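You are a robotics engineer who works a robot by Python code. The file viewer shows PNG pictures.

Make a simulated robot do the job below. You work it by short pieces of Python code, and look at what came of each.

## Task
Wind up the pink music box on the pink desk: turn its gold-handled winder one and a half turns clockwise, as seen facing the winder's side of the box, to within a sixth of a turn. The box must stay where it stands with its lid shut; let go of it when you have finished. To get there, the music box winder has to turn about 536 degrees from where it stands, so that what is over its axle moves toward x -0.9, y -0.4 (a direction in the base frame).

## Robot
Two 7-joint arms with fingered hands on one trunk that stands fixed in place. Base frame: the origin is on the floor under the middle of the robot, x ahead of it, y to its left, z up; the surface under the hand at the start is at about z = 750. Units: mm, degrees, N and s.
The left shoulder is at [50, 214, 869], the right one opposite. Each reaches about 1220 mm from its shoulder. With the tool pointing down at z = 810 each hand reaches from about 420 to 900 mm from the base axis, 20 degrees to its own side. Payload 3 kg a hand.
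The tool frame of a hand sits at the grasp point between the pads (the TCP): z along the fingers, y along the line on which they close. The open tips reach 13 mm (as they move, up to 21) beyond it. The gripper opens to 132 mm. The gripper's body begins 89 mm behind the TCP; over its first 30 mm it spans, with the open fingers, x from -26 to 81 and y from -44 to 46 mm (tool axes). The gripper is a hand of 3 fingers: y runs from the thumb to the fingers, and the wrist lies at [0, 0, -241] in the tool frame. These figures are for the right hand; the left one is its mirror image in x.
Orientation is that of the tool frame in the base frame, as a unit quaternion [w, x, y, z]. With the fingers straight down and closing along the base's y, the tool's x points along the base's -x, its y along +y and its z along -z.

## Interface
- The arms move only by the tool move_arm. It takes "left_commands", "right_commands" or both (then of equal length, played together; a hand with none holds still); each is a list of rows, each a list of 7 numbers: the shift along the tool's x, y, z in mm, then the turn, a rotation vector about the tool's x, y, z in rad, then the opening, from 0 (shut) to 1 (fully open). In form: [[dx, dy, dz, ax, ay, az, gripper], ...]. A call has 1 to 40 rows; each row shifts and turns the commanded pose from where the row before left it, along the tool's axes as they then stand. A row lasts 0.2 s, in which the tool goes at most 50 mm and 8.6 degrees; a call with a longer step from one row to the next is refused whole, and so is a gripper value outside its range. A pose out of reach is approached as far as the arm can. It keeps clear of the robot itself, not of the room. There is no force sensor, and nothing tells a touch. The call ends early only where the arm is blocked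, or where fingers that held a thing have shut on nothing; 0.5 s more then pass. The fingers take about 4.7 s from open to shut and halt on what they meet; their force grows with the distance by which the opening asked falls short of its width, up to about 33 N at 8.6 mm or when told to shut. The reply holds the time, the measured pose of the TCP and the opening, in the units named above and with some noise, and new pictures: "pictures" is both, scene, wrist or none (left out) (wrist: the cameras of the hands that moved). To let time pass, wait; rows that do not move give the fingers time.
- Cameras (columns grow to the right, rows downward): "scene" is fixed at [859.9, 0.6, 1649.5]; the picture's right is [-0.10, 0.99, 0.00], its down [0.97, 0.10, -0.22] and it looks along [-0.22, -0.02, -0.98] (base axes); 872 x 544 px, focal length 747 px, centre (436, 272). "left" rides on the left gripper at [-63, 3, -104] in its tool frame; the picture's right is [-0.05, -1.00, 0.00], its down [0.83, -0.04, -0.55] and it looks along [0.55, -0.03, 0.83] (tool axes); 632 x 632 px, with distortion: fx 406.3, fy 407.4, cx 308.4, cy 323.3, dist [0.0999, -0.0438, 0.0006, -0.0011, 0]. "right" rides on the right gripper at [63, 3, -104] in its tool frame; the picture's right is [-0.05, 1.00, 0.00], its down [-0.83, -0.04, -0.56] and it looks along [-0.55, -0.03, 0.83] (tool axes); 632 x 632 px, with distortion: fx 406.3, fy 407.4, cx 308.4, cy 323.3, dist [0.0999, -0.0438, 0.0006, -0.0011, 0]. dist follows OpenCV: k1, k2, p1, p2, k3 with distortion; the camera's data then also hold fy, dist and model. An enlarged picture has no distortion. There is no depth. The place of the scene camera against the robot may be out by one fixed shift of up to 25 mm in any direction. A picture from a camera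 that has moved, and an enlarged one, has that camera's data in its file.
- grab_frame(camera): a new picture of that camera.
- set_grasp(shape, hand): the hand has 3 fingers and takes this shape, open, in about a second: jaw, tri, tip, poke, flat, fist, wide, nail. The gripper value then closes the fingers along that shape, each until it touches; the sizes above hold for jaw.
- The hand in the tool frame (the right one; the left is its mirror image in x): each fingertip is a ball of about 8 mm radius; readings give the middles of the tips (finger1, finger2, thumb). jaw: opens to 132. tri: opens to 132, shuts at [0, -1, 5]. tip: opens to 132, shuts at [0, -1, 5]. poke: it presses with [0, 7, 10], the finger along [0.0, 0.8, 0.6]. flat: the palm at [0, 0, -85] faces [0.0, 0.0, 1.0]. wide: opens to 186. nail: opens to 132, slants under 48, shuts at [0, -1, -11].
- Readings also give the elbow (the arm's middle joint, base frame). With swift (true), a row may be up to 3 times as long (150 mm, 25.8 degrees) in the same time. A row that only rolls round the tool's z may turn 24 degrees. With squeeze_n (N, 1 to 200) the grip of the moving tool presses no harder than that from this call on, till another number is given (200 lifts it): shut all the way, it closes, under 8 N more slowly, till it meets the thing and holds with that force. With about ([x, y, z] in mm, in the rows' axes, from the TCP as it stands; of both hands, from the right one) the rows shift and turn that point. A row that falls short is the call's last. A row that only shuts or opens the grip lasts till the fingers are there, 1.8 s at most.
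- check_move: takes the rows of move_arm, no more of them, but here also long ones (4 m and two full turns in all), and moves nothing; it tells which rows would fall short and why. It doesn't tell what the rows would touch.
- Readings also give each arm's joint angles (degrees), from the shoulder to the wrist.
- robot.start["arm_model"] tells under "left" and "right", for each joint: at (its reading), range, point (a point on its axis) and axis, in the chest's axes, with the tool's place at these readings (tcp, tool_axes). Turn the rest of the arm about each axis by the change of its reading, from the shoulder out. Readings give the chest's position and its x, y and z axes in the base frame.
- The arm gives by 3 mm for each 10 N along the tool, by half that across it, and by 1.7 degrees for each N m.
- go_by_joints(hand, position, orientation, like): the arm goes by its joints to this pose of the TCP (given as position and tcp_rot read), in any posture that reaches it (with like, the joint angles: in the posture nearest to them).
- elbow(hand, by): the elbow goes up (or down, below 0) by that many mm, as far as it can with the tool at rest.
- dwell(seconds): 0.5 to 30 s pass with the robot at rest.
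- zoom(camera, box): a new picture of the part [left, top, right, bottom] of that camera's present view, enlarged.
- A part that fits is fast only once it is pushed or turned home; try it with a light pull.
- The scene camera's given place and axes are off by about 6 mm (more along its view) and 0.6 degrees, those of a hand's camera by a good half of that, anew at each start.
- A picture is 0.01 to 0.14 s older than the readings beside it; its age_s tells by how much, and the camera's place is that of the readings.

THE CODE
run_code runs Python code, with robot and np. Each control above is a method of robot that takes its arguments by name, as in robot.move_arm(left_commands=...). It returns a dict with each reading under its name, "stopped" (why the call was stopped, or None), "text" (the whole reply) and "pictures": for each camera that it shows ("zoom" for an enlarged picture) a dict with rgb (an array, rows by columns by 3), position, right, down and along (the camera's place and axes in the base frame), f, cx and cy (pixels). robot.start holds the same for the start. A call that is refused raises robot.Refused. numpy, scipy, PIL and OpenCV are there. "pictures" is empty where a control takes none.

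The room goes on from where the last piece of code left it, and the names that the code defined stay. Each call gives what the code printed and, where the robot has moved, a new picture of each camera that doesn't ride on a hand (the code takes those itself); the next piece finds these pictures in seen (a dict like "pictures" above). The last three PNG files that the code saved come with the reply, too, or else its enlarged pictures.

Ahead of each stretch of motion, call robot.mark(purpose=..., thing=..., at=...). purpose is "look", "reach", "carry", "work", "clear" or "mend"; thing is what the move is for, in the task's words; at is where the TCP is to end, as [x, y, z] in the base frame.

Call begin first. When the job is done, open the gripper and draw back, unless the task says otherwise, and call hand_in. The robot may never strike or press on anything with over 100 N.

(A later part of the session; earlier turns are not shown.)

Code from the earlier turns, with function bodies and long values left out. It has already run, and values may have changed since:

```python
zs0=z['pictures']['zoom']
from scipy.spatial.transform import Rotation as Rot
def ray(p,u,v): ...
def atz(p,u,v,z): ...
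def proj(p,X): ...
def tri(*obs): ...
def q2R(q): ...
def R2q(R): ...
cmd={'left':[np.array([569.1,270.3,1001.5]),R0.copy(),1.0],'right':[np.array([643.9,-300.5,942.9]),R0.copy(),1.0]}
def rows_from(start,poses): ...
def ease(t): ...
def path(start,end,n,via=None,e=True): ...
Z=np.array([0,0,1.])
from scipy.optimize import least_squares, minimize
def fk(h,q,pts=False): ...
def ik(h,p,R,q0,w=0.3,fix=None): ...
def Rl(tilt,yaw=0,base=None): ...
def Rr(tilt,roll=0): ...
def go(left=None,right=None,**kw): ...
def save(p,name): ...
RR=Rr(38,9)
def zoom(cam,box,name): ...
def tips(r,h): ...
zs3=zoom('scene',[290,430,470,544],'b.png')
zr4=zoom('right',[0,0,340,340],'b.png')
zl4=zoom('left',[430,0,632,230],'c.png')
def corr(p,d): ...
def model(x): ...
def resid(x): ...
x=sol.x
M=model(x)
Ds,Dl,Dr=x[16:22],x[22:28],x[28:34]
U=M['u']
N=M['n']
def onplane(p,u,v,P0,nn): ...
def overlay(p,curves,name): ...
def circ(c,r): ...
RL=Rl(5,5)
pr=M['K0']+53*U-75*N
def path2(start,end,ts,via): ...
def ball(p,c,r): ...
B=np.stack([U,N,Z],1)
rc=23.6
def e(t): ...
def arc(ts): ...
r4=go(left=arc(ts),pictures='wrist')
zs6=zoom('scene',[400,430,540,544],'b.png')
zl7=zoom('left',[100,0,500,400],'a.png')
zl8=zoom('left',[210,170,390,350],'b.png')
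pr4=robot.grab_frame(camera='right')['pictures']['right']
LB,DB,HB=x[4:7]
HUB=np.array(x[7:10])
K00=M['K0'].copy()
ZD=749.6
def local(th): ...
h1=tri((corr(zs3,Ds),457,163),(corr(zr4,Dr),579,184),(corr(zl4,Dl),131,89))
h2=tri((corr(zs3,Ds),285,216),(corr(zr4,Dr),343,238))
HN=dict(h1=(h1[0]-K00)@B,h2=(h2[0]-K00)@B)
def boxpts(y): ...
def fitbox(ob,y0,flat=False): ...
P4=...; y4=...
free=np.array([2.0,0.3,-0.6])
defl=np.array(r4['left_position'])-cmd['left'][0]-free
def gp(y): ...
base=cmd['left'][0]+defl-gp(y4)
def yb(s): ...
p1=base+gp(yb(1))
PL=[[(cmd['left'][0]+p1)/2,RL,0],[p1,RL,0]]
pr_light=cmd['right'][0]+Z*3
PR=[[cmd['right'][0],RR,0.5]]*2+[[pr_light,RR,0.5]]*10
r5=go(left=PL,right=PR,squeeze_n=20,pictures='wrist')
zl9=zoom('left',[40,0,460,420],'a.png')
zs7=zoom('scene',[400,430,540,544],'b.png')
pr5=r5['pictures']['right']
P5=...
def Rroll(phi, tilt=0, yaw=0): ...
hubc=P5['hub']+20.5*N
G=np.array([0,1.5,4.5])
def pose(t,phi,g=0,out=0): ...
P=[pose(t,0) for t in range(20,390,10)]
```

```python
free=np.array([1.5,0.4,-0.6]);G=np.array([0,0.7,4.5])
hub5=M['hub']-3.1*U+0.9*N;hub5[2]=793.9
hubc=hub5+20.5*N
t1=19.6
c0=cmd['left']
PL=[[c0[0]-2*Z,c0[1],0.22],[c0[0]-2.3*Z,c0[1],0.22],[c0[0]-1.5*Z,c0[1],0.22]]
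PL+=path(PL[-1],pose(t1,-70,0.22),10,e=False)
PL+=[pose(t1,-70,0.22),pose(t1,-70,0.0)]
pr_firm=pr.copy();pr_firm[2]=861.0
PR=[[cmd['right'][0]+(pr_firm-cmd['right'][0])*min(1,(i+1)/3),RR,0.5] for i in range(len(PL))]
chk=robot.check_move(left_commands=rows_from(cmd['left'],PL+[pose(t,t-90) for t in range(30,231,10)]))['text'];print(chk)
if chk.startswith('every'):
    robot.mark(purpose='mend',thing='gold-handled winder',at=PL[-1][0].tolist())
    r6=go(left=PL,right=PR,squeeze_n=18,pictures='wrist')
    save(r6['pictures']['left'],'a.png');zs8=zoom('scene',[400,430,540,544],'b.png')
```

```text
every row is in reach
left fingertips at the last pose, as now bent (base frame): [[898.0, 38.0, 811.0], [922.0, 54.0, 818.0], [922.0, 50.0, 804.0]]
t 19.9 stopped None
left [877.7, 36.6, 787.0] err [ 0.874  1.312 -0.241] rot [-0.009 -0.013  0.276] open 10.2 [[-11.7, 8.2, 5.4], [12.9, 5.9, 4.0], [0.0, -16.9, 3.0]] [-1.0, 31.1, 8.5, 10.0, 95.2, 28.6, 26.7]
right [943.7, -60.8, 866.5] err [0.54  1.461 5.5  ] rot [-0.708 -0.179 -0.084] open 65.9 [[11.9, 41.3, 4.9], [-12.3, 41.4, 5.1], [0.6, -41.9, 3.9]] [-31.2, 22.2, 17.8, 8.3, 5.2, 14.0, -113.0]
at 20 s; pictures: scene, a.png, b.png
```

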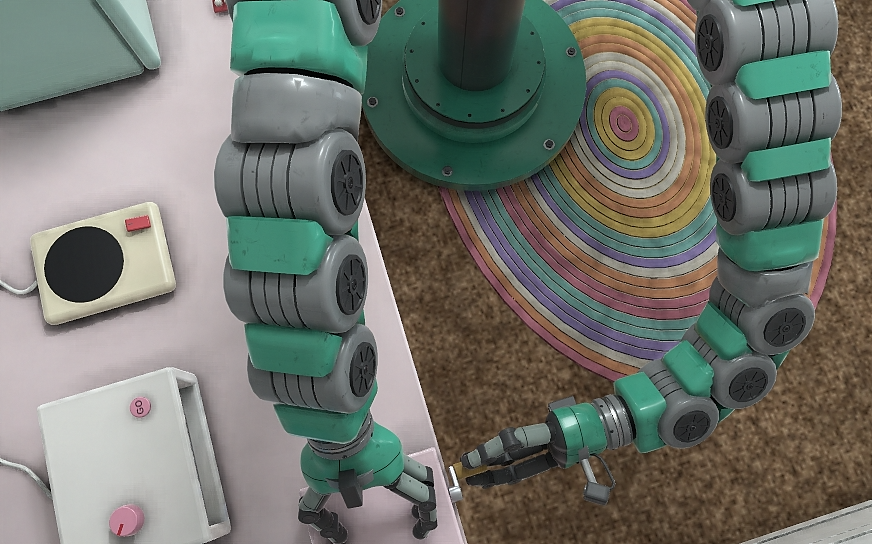

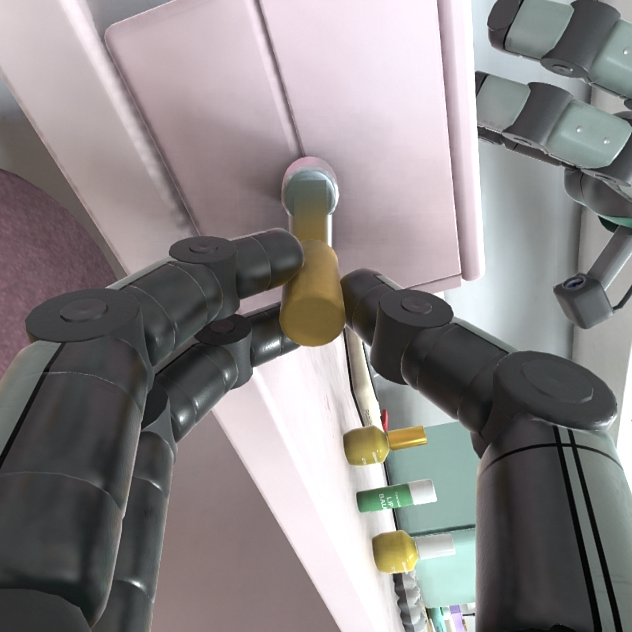

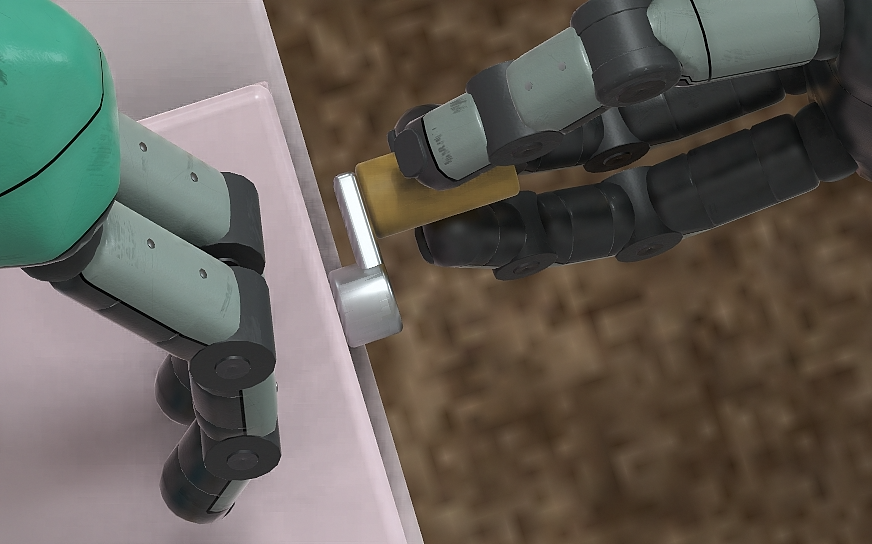

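```python
hubc=hubc-0.3*U
robot.mark(purpose='work',thing='gold-handled winder',at=pose(80,-10)[0].tolist())
r7=go(left=[pose(t,t-90) for t in(26,35,45,55,65,74,80)],pictures='wrist')
save(r7['pictures']['left'],'a.png');zs9=zoom('scene',[400,430,540,544],'b.png')
```

```text
Traceback (most recent call last):
  File "code22", line 4, in <module>
    r7=go(left=[pose(t,t-90) for t in(26,35,45,55,65,74,80)],pictures='wrist')
  File "code7", line 7, in go
    r=robot.move_arm(**args,**kw)
Refused: row 2 steps farther than a row can; nothing moved
at 20 s; pictures: scene
```

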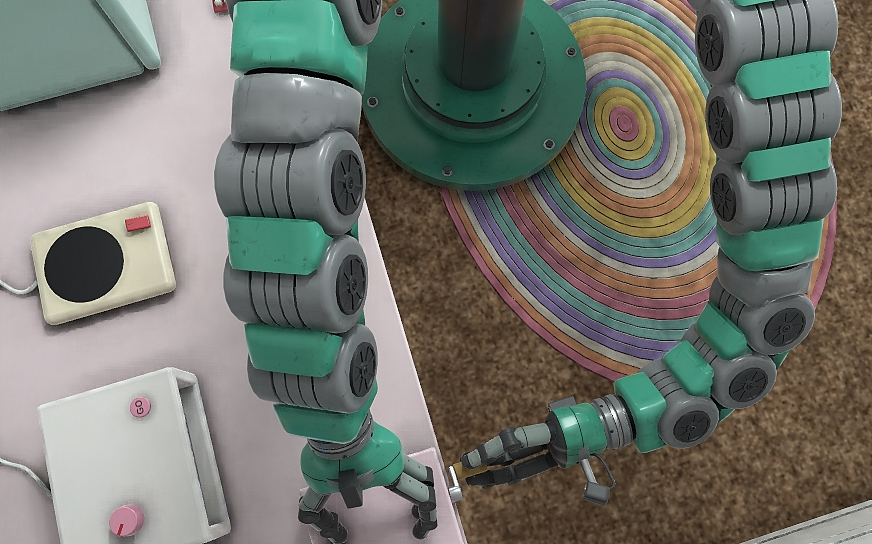

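```python
robot.mark(purpose='work',thing='gold-handled winder',at=pose(80,-10)[0].tolist())
r7=go(left=[pose(t,t-90) for t in(26,34,42,50,58,66,74,80)],pictures='wrist')
save(r7['pictures']['left'],'a.png');zs9=zoom('scene',[400,430,540,544],'b.png')
```

```text
t 22.0 stopped None
left [892.8, 41.9, 771.0] err [-0.107  0.009 -0.38 ] rot [-0.117  0.038  0.258] open 9.4 [[-11.7, 8.2, 5.4], [12.9, 5.9, 4.0], [0.6, -15.9, 3.3]] [-8.1, 34.0, 13.0, 6.2, 97.2, 29.6, -25.3]
right [943.6, -61.1, 866.7] err [0.44  1.161 5.7  ] rot [-0.888 -0.456 -0.163] open 65.6 [[11.9, 41.3, 4.9], [-12.3, 41.4, 5.1], [0.6, -41.9, 3.9]] [-31.3, 22.1, 17.8, 8.4, 4.8, 13.9, -112.8]
at 22 s; pictures: scene, a.png, b.png
```

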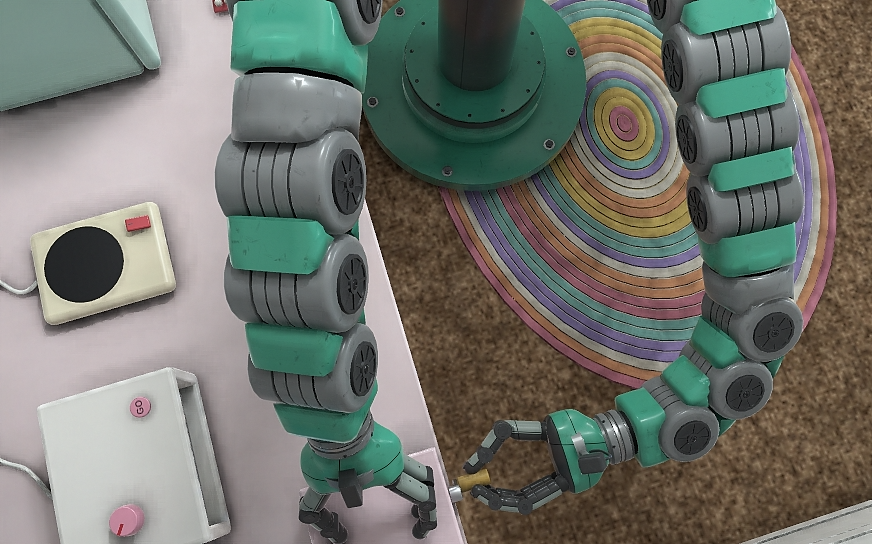

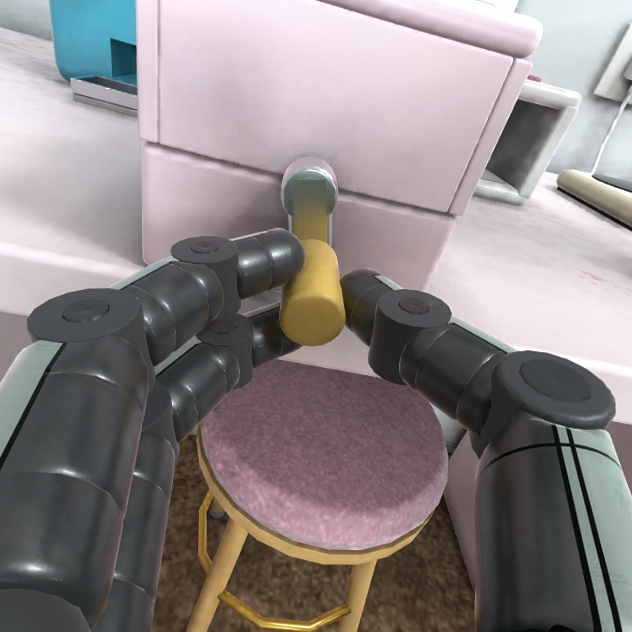

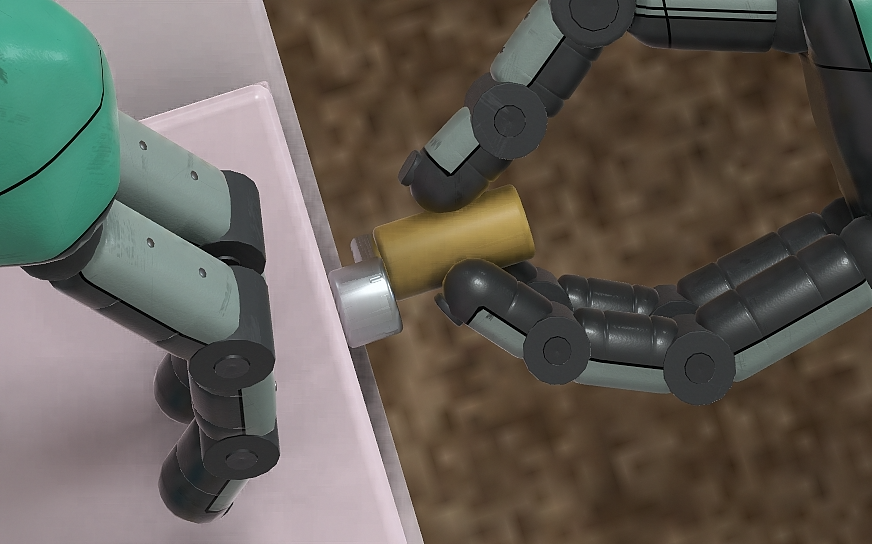

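```python
TE=228
PL=[pose(t,t-90) for t in np.linspace(80,TE,20)[1:]]
chk=robot.check_move(left_commands=rows_from(cmd['left'],PL+[pose(TE+4,TE-86)]))['text'];print(chk)
if chk.startswith('every'):
    robot.mark(purpose='work',thing='gold-handled winder',at=PL[-1][0].tolist())
    r8=go(left=PL,pictures='wrist')
    save(r8['pictures']['left'],'a.png');zs10=zoom('scene',[400,430,540,544],'b.png')
```

```text
every row is in reach
left fingertips at the last pose, as now bent (base frame): [[900.0, 40.0, 808.0], [916.0, 47.0, 825.0], [925.0, 52.0, 802.0]]
t 26.3 stopped None
left [912.1, 50.1, 810.2] err [-0.325  0.194 -1.37 ] rot [-0.167  0.008  0.088] open 8.3 [[-11.7, 8.2, 5.4], [12.1, 5.2, 4.9], [0.6, -15.9, 3.3]] [-8.8, 34.2, 13.7, 4.0, 97.3, 29.7, -165.3]
right [943.7, -60.8, 866.5] err [0.54  1.461 5.5  ] rot [-0.923 -0.466 -0.056] open 65.6 [[11.9, 41.3, 4.9], [-12.3, 41.4, 5.1], [0.6, -41.9, 3.9]] [-31.2, 22.1, 17.7, 8.4, 4.8, 13.9, -112.8]
at 26 s; pictures: scene, a.png, b.png
```

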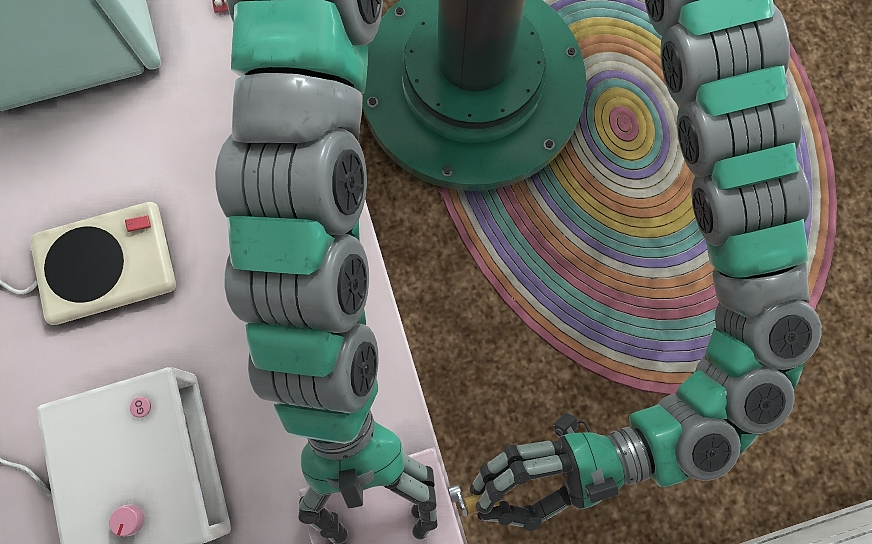

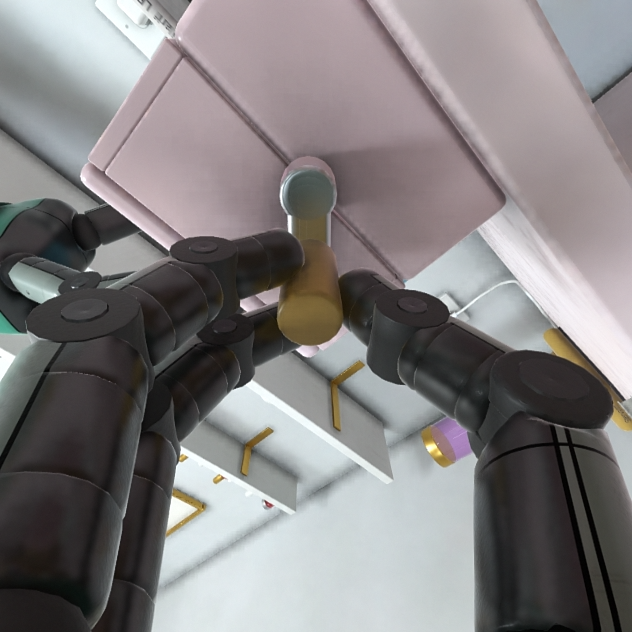

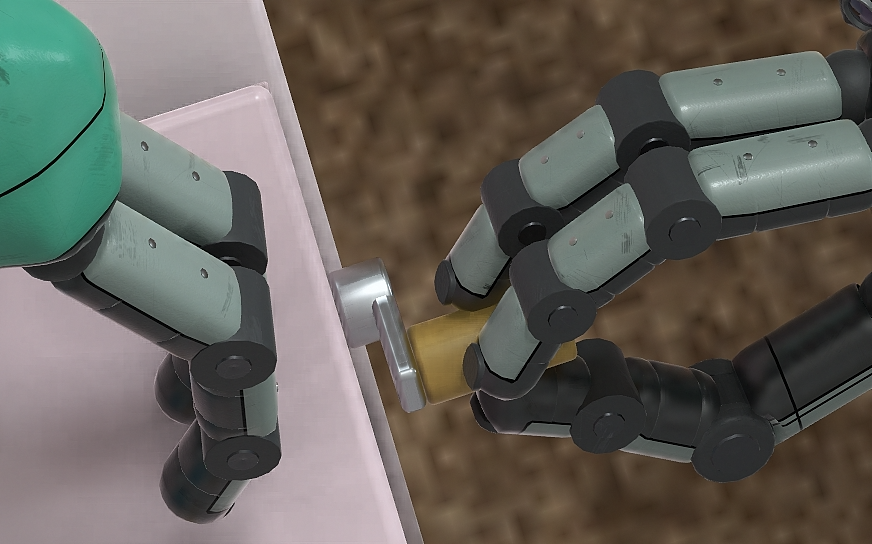

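```python
robot.mark(purpose='reach',thing='gold-handled winder (fresh grip for the second stroke)',at=cmd['left'][0].tolist())
r9=go(left=[[cmd['left'][0],cmd['left'][1],0.22]],pictures='wrist')
save(r9['pictures']['left'],'a.png');zs11=zoom('scene',[400,430,540,544],'b.png')
PH2=-187
c0=cmd['left']
phs=[128]+list(np.linspace(108,PH2+22,13))+[PH2+7]
PU=[[c0[0],Rroll(ph),0.22] for ph in phs]+[pose(TE,PH2,0.22)]
print(np.diff([138]+phs))
print(robot.check_move(left_commands=rows_from(c0,PU+[pose(t,PH2+t-TE) for t in np.linspace(TE,542,23)[1:]]))['text'])
```

```text
t 27.8 stopped None
left [912.3, 50.0, 809.9] err [-0.125  0.094 -1.67 ] rot [-0.275  0.172  0.054] open 30.6 [[-11.7, 23.8, 5.0], [11.9, 23.3, 4.8], [-0.5, -23.0, 4.2]] [-8.7, 34.3, 13.7, 4.0, 97.3, 29.7, -165.1]
right [943.7, -61.0, 866.7] err [0.54  1.261 5.7  ] rot [-0.398 -0.293  0.134] open 65.5 [[12.3, 40.6, 5.6], [-12.3, 41.4, 5.1], [0.6, -41.9, 3.9]] [-31.1, 22.2, 17.7, 8.3, 5.6, 14.0, -113.4]
[-10.   -20.   -22.75 -22.75 -22.75 -22.75 -22.75 -22.75 -22.75 -22.75
 -22.75 -22.75 -22.75 -22.75 -15.  ]
every row is in reach
left fingertips at the last pose, as now bent (base frame): [[900.0, 40.0, 805.0], [918.0, 47.0, 819.0], [934.0, 55.0, 776.0]]
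at 28 s; pictures: scene, a.png, b.png
```

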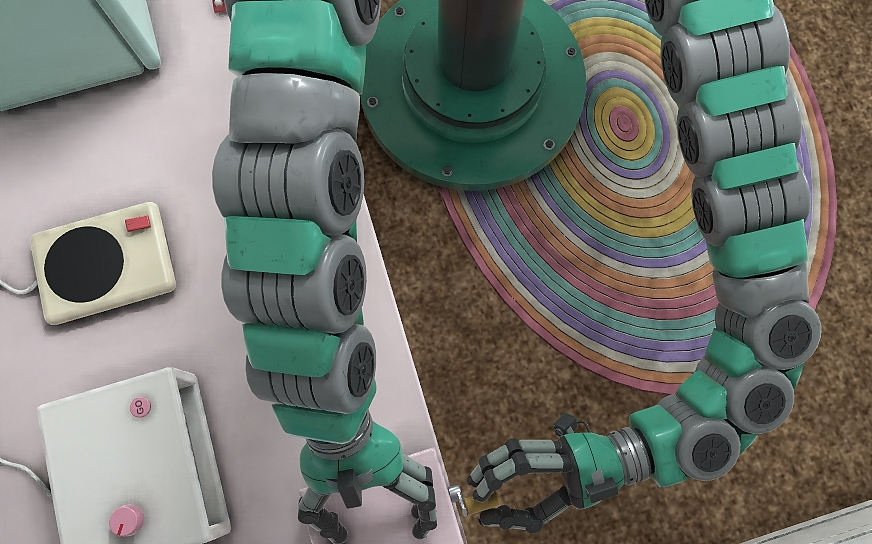

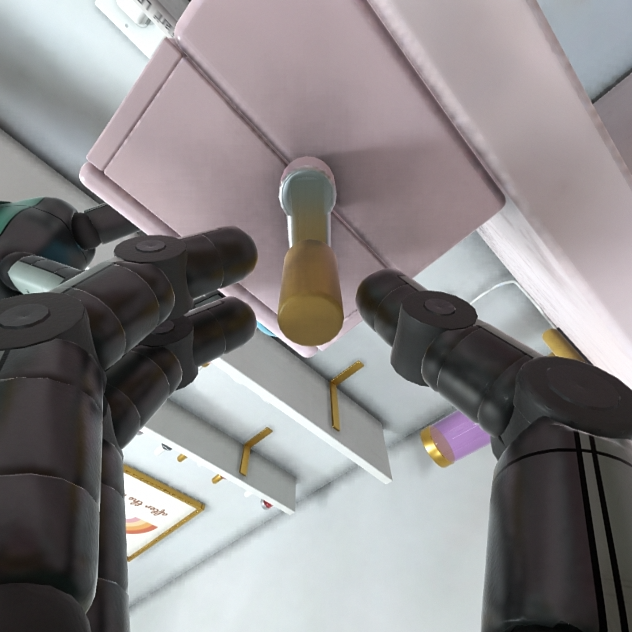

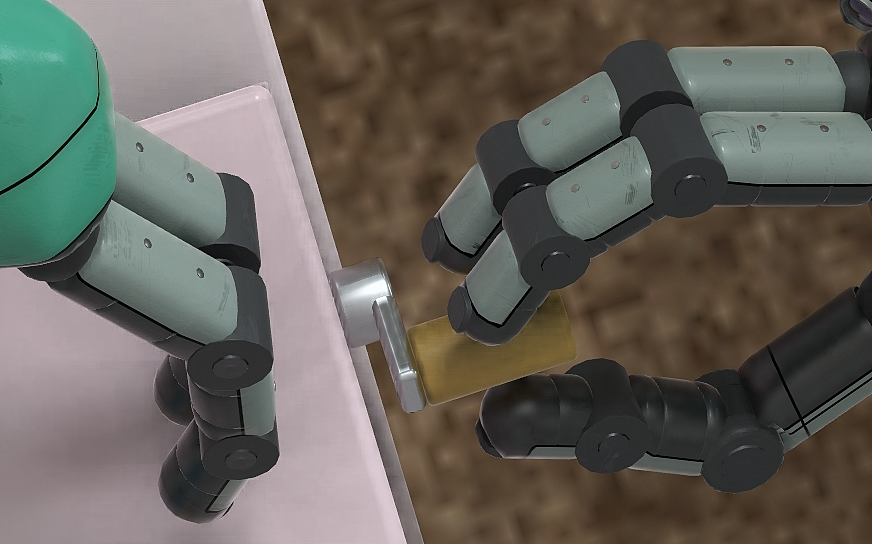

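```python
_rf=rows_from
def rows_from(start,poses): return [[round(v,6)+0.0 for v in r] for r in _rf(start,poses)]
robot.mark(purpose='reach',thing='gold-handled winder (fresh grip for the second stroke)',at=PU[-1][0].tolist())
r10=go(left=PU+[pose(TE,PH2,0.0)],squeeze_n=18,pictures='wrist')
save(r10['pictures']['left'],'a.png');zs12=zoom('scene',[400,430,540,544],'b.png')
PL=[pose(t,PH2+t-TE) for t in np.linspace(TE,541,40)[1:]]
print(robot.check_move(left_commands=rows_from(cmd['left'],PL))['text'])
```

```text
t 33.3 stopped None
left [912.8, 51.1, 811.6] err [ 0.214  1.128 -0.353] rot [ 0.013 -0.388  0.281] open 8.2 [[-11.9, 11.8, 4.8], [12.8, 4.1, 3.7], [0.0, -14.0, 3.4]] [9.0, 32.8, 1.7, 5.9, 95.9, 27.3, 154.2]
right [943.7, -61.1, 866.8] err [0.54  1.161 5.8  ] rot [-0.708 -0.44   0.016] open 65.5 [[12.3, 41.1, 5.1], [-12.3, 41.4, 5.1], [0.6, -41.9, 3.9]] [-31.1, 22.1, 17.7, 8.4, 5.1, 13.9, -113.0]
every row is in reach
left fingertips at the last pose, as now bent (base frame): [[906.0, 42.0, 796.0], [928.0, 53.0, 804.0], [929.0, 53.0, 782.0]]
at 33 s; pictures: scene, a.png, b.png
```

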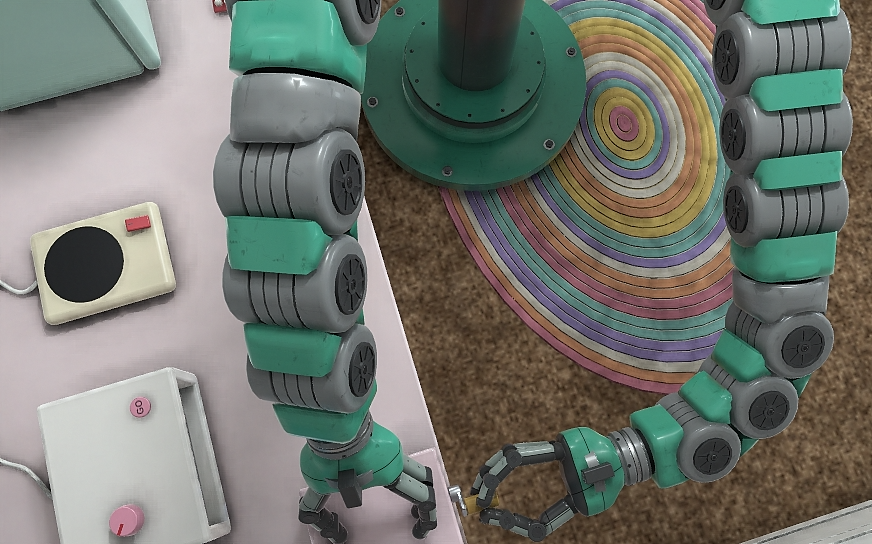

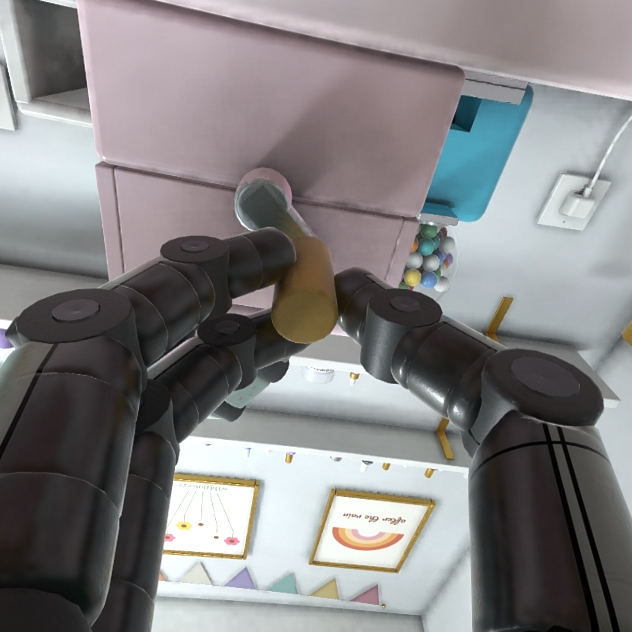

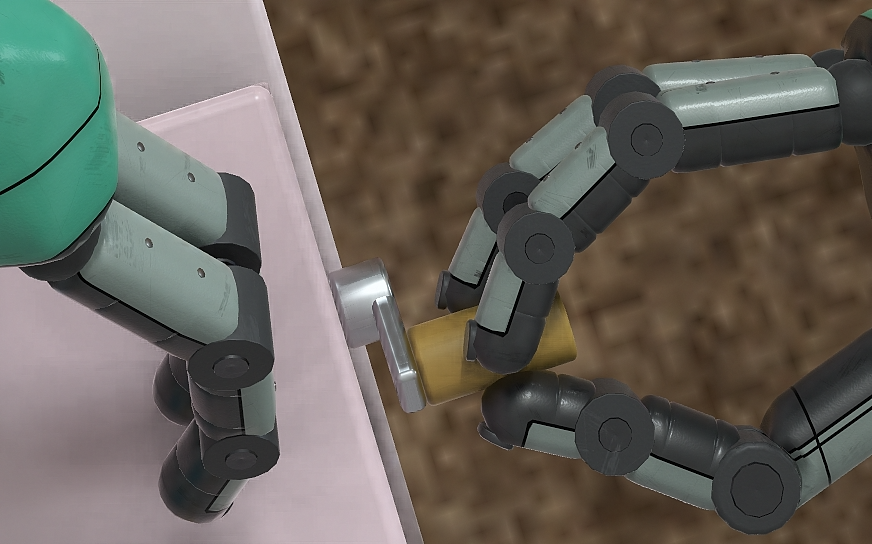

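```python
robot.mark(purpose='work',thing='gold-handled winder',at=PL[-1][0].tolist())
r11=go(left=PL[:21],pictures='wrist')
save(r11['pictures']['left'],'a.png');zs13=zoom('scene',[400,430,540,544],'b.png')
print(robot.check_move(left_commands=rows_from(cmd['left'],PL[21:]))['text'])
```

```text
t 37.9 stopped None
left [878.3, 35.6, 779.7] err [-0.881 -0.655 -0.971] rot [ 0.156 -0.37  -0.252] open 7.7 [[-12.0, 11.5, 5.0], [12.5, 3.8, 4.0], [0.0, -14.0, 3.4]] [-0.7, 31.7, 8.2, 9.3, 95.4, 28.7, -24.2]
right [943.9, -60.9, 866.8] err [0.74  1.361 5.8  ] rot [-0.672 -0.43  -0.091] open 65.8 [[12.3, 41.1, 5.1], [-12.3, 41.4, 5.1], [0.6, -41.9, 3.9]] [-32.8, 22.3, 18.8, 7.9, 4.8, 14.2, -113.1]
every row is in reach
left fingertips at the last pose, as now bent (base frame): [[907.0, 43.0, 795.0], [928.0, 53.0, 804.0], [929.0, 53.0, 782.0]]
at 38 s; pictures: scene, a.png, b.png
```

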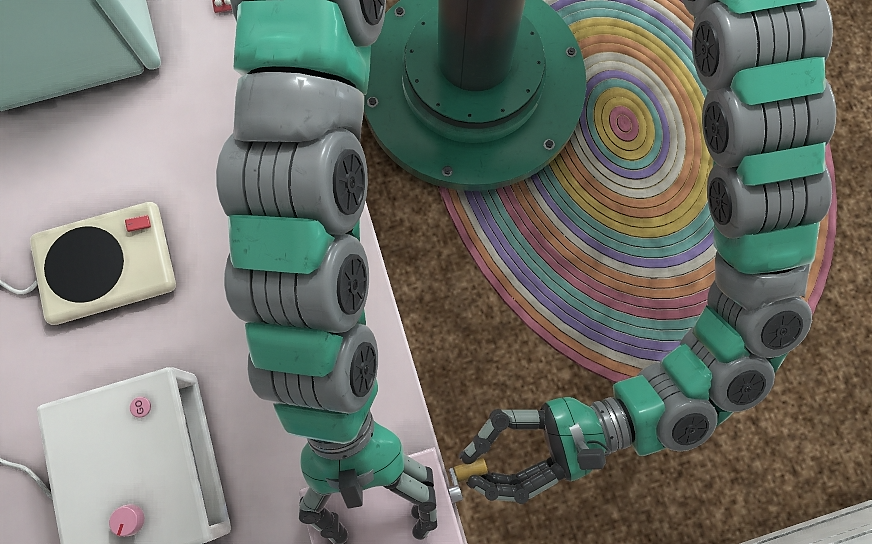

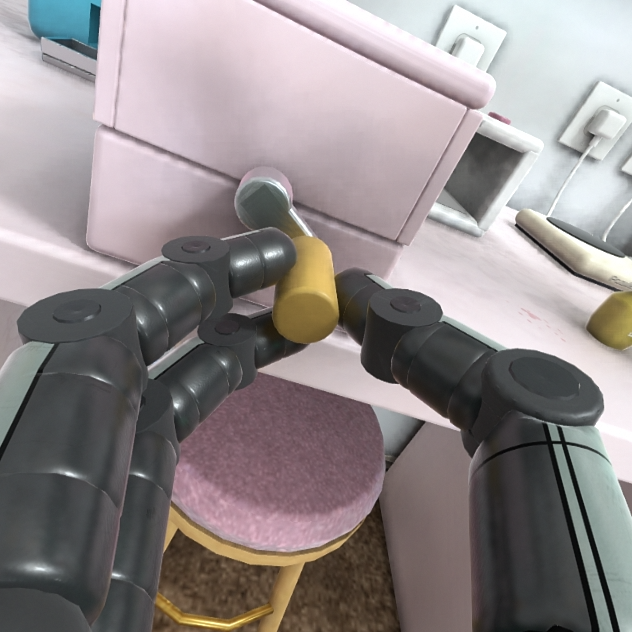

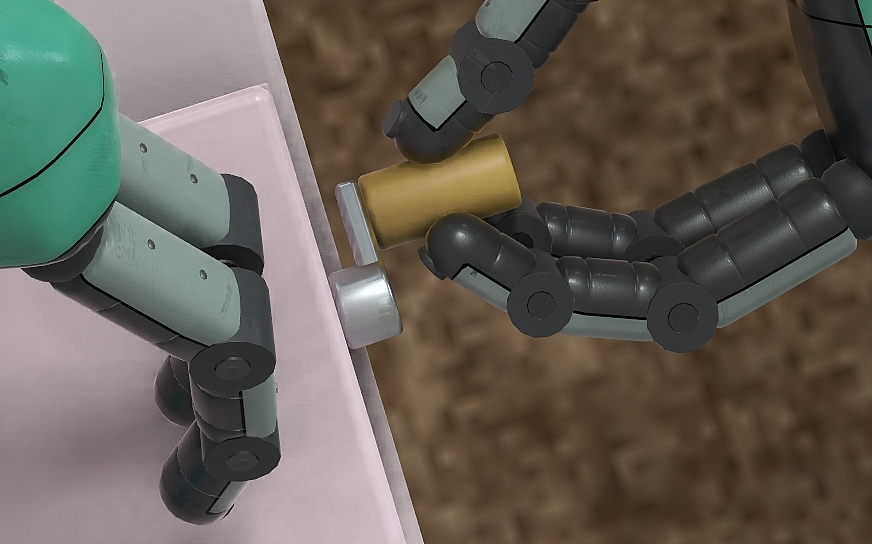

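```python
robot.mark(purpose='work',thing='gold-handled winder',at=PL[-1][0].tolist())
r12=go(left=PL[21:],pictures='wrist')
save(r12['pictures']['left'],'a.png');zs14=zoom('scene',[400,430,540,544],'b.png')
```

```text
t 41.9 stopped None
left [920.7, 54.4, 794.1] err [ 1.156  1.57  -0.246] rot [ 0.14  -0.242 -0.178] open 6.8 [[-11.8, 12.1, 5.1], [12.4, 5.5, 4.1], [0.6, -13.6, 3.9]] [-1.9, 35.6, 9.1, 2.2, 97.4, 28.7, -151.2]
right [943.9, -60.8, 866.7] err [0.74  1.461 5.7  ] rot [-0.672 -0.43  -0.091] open 65.8 [[12.3, 41.1, 5.1], [-12.3, 41.4, 5.1], [0.6, -41.9, 3.9]] [-32.7, 22.3, 18.7, 8.0, 4.8, 14.2, -113.2]
at 42 s; pictures: scene, a.png, b.png
```

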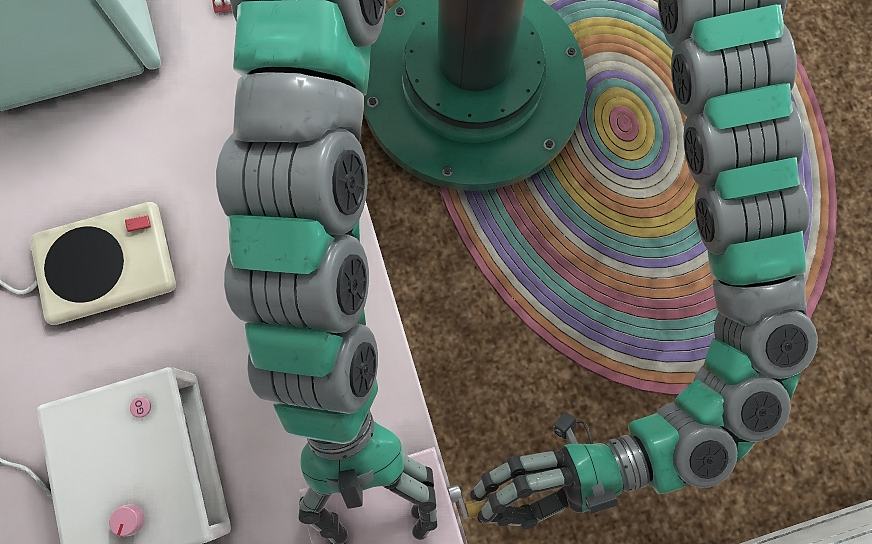

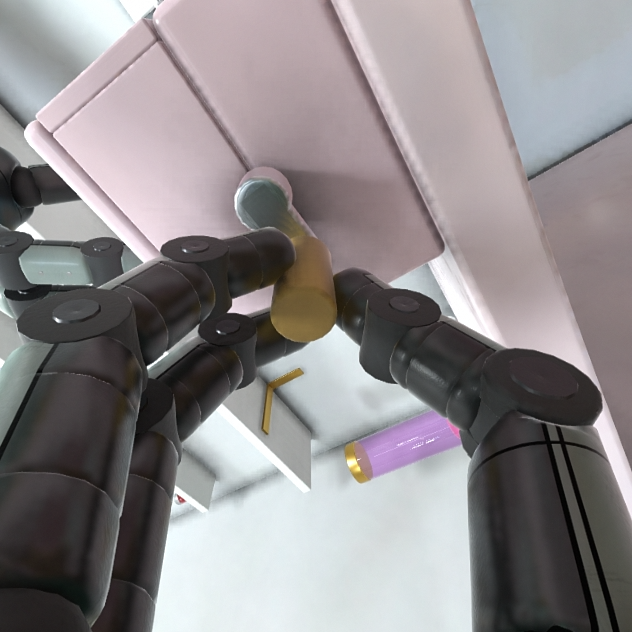

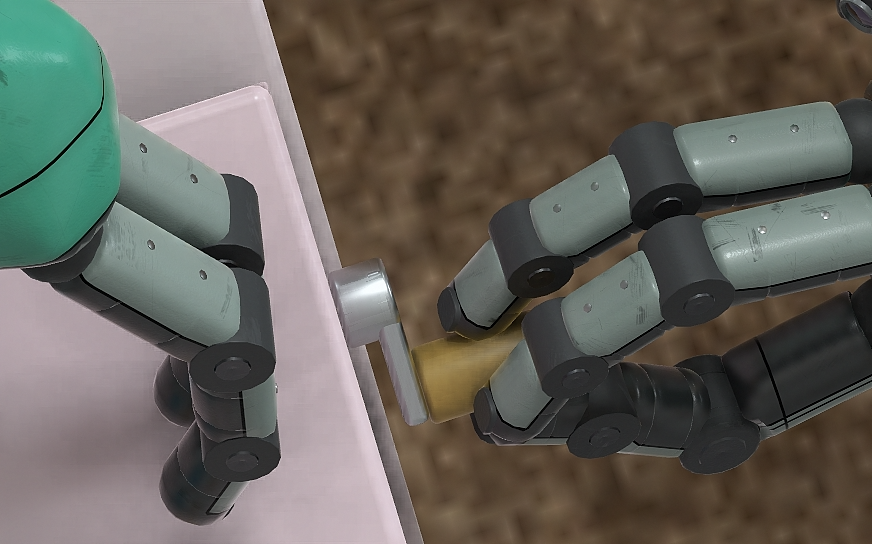

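```python
c0=cmd['left'];c1=cmd['right']
o=[c0[0],c0[1],0.4]
ts=[.06,.16,.3,.46,.62,.77,.9,1]
endl=c0[0]+N*105-U*55+Z*35
PL=[o]*3+path2(o,[endl,c0[1],0.7],ts,c0[0]+N*60)
endr=c1[0]+Z*100-U*95-N*15
PR=[c1]*3+path2(c1,[endr,RR,0.7],ts,c1[0]+Z*60-U*5)
chk=robot.check_move(left_commands=rows_from(c0,PL),right_commands=rows_from(c1,PR))['text'];print(chk)
if chk.startswith('every'):
    robot.mark(purpose='clear',thing='pink music box and its winder',at=endl.tolist())
    r13=go(left=PL,right=PR,pictures='wrist')
    save(r13['pictures']['left'],'a.png');zs15=zoom('scene',[400,430,540,544],'b.png');save(r13['pictures']['right'],'c.png')
```

```text
every row is in reach
left fingertips at the last pose, as now bent (base frame): [[815.0, 119.0, 831.0], [837.0, 128.0, 840.0], [838.0, 129.0, 818.0]]
right fingertips at the last pose, as now bent (base frame): [[844.0, -73.0, 953.0], [863.0, -69.0, 968.0], [875.0, -151.0, 953.0]]
t 45.8 stopped None
left [828.9, 129.8, 828.1] err [ 0.119  0.733 -1.246] rot [-0.01  -0.01  -0.127] open 87.9 [[-11.7, 54.0, 5.1], [12.2, 54.4, 5.4], [0.1, -54.6, 4.3]] [-6.2, 28.4, 19.6, 11.9, 80.5, 31.8, -170.1]
right [860.1, -111.3, 960.6] err [-0.879  0.923 -0.4  ] rot [-0.066  0.232  0.054] open 91.3 [[12.6, 53.6, 5.2], [-13.1, 53.6, 5.5], [0.1, -55.5, 4.3]] [-25.1, 14.1, 18.3, 15.6, -12.2, 11.8, -105.5]
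at 46 s; pictures: scene, a.png, b.png, c.png
```

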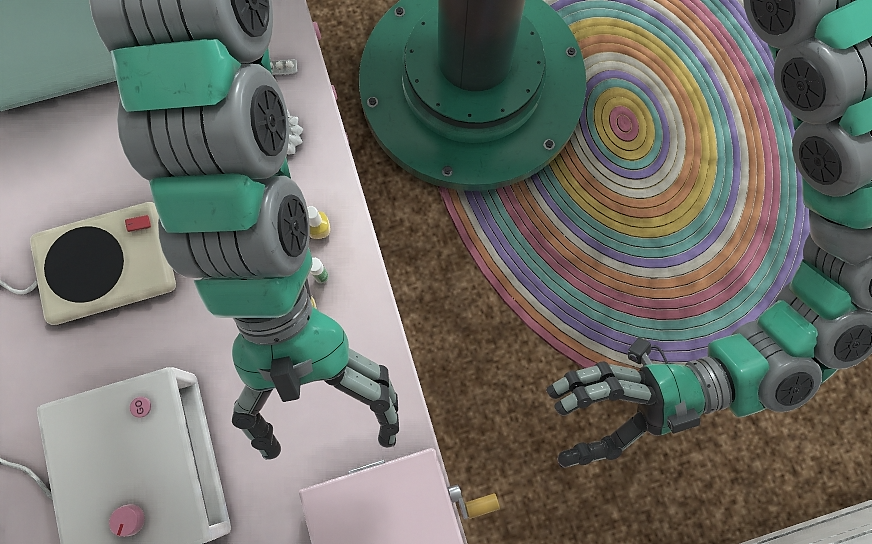

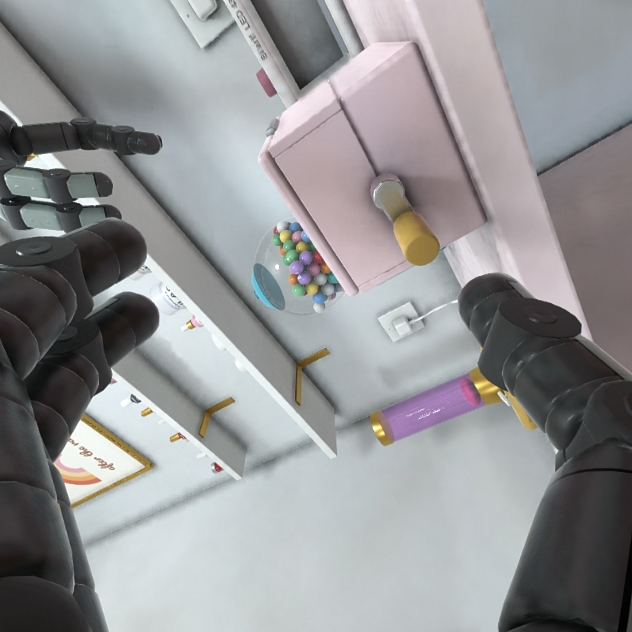

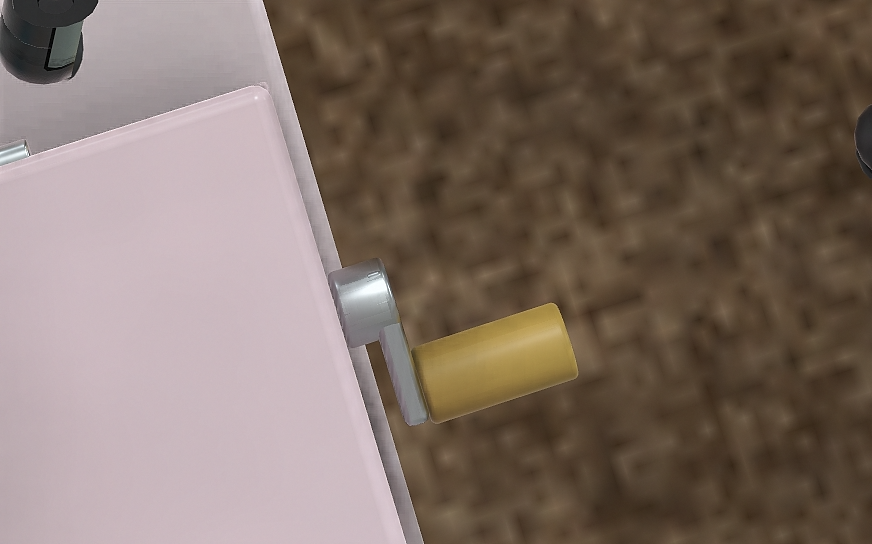

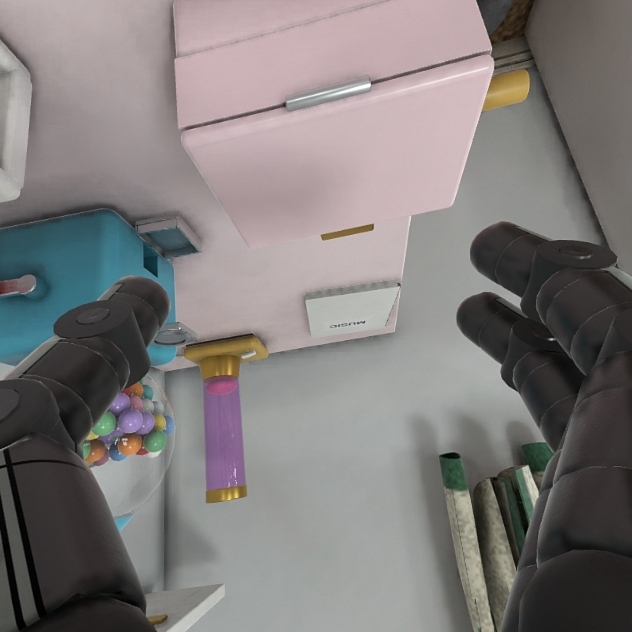

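```python
pl13=corr(r13['pictures']['left'],Dl);s15=corr(zs15,Ds)
tp,e1=tri((pl13,422,249),(s15,567,340));hb,e2=tri((pl13,388,193),(s15,392,298))
d=(tp-hb)@B;ang=np.degrees(np.arctan2(-d[2],-d[0]))%360+360
print(d,e1,e2,'crank',ang,'turned',ang-4.5,'hub shift',(hb-M['hub'])@B)
print('corner shift',atz(s15,267,82,840.3)-atz(corr(zs0,Ds),269,98,840.3))
```

```text
[21.564 36.677 -1.689] [np.float64(0.26373883170734036), np.float64(0.2637388317074142)] [np.float64(0.4342670668600073), np.float64(0.4342670668602297)] crank 535.5205577880206 turned 531.0205577880206 hub shift [-4.279  0.519  0.526]
corner shift [-3.429 -0.787  0.   ]
at 46 s; pictures: none, as the robot has not moved
```

Request:
hand_in()

```text
Handed in.
```

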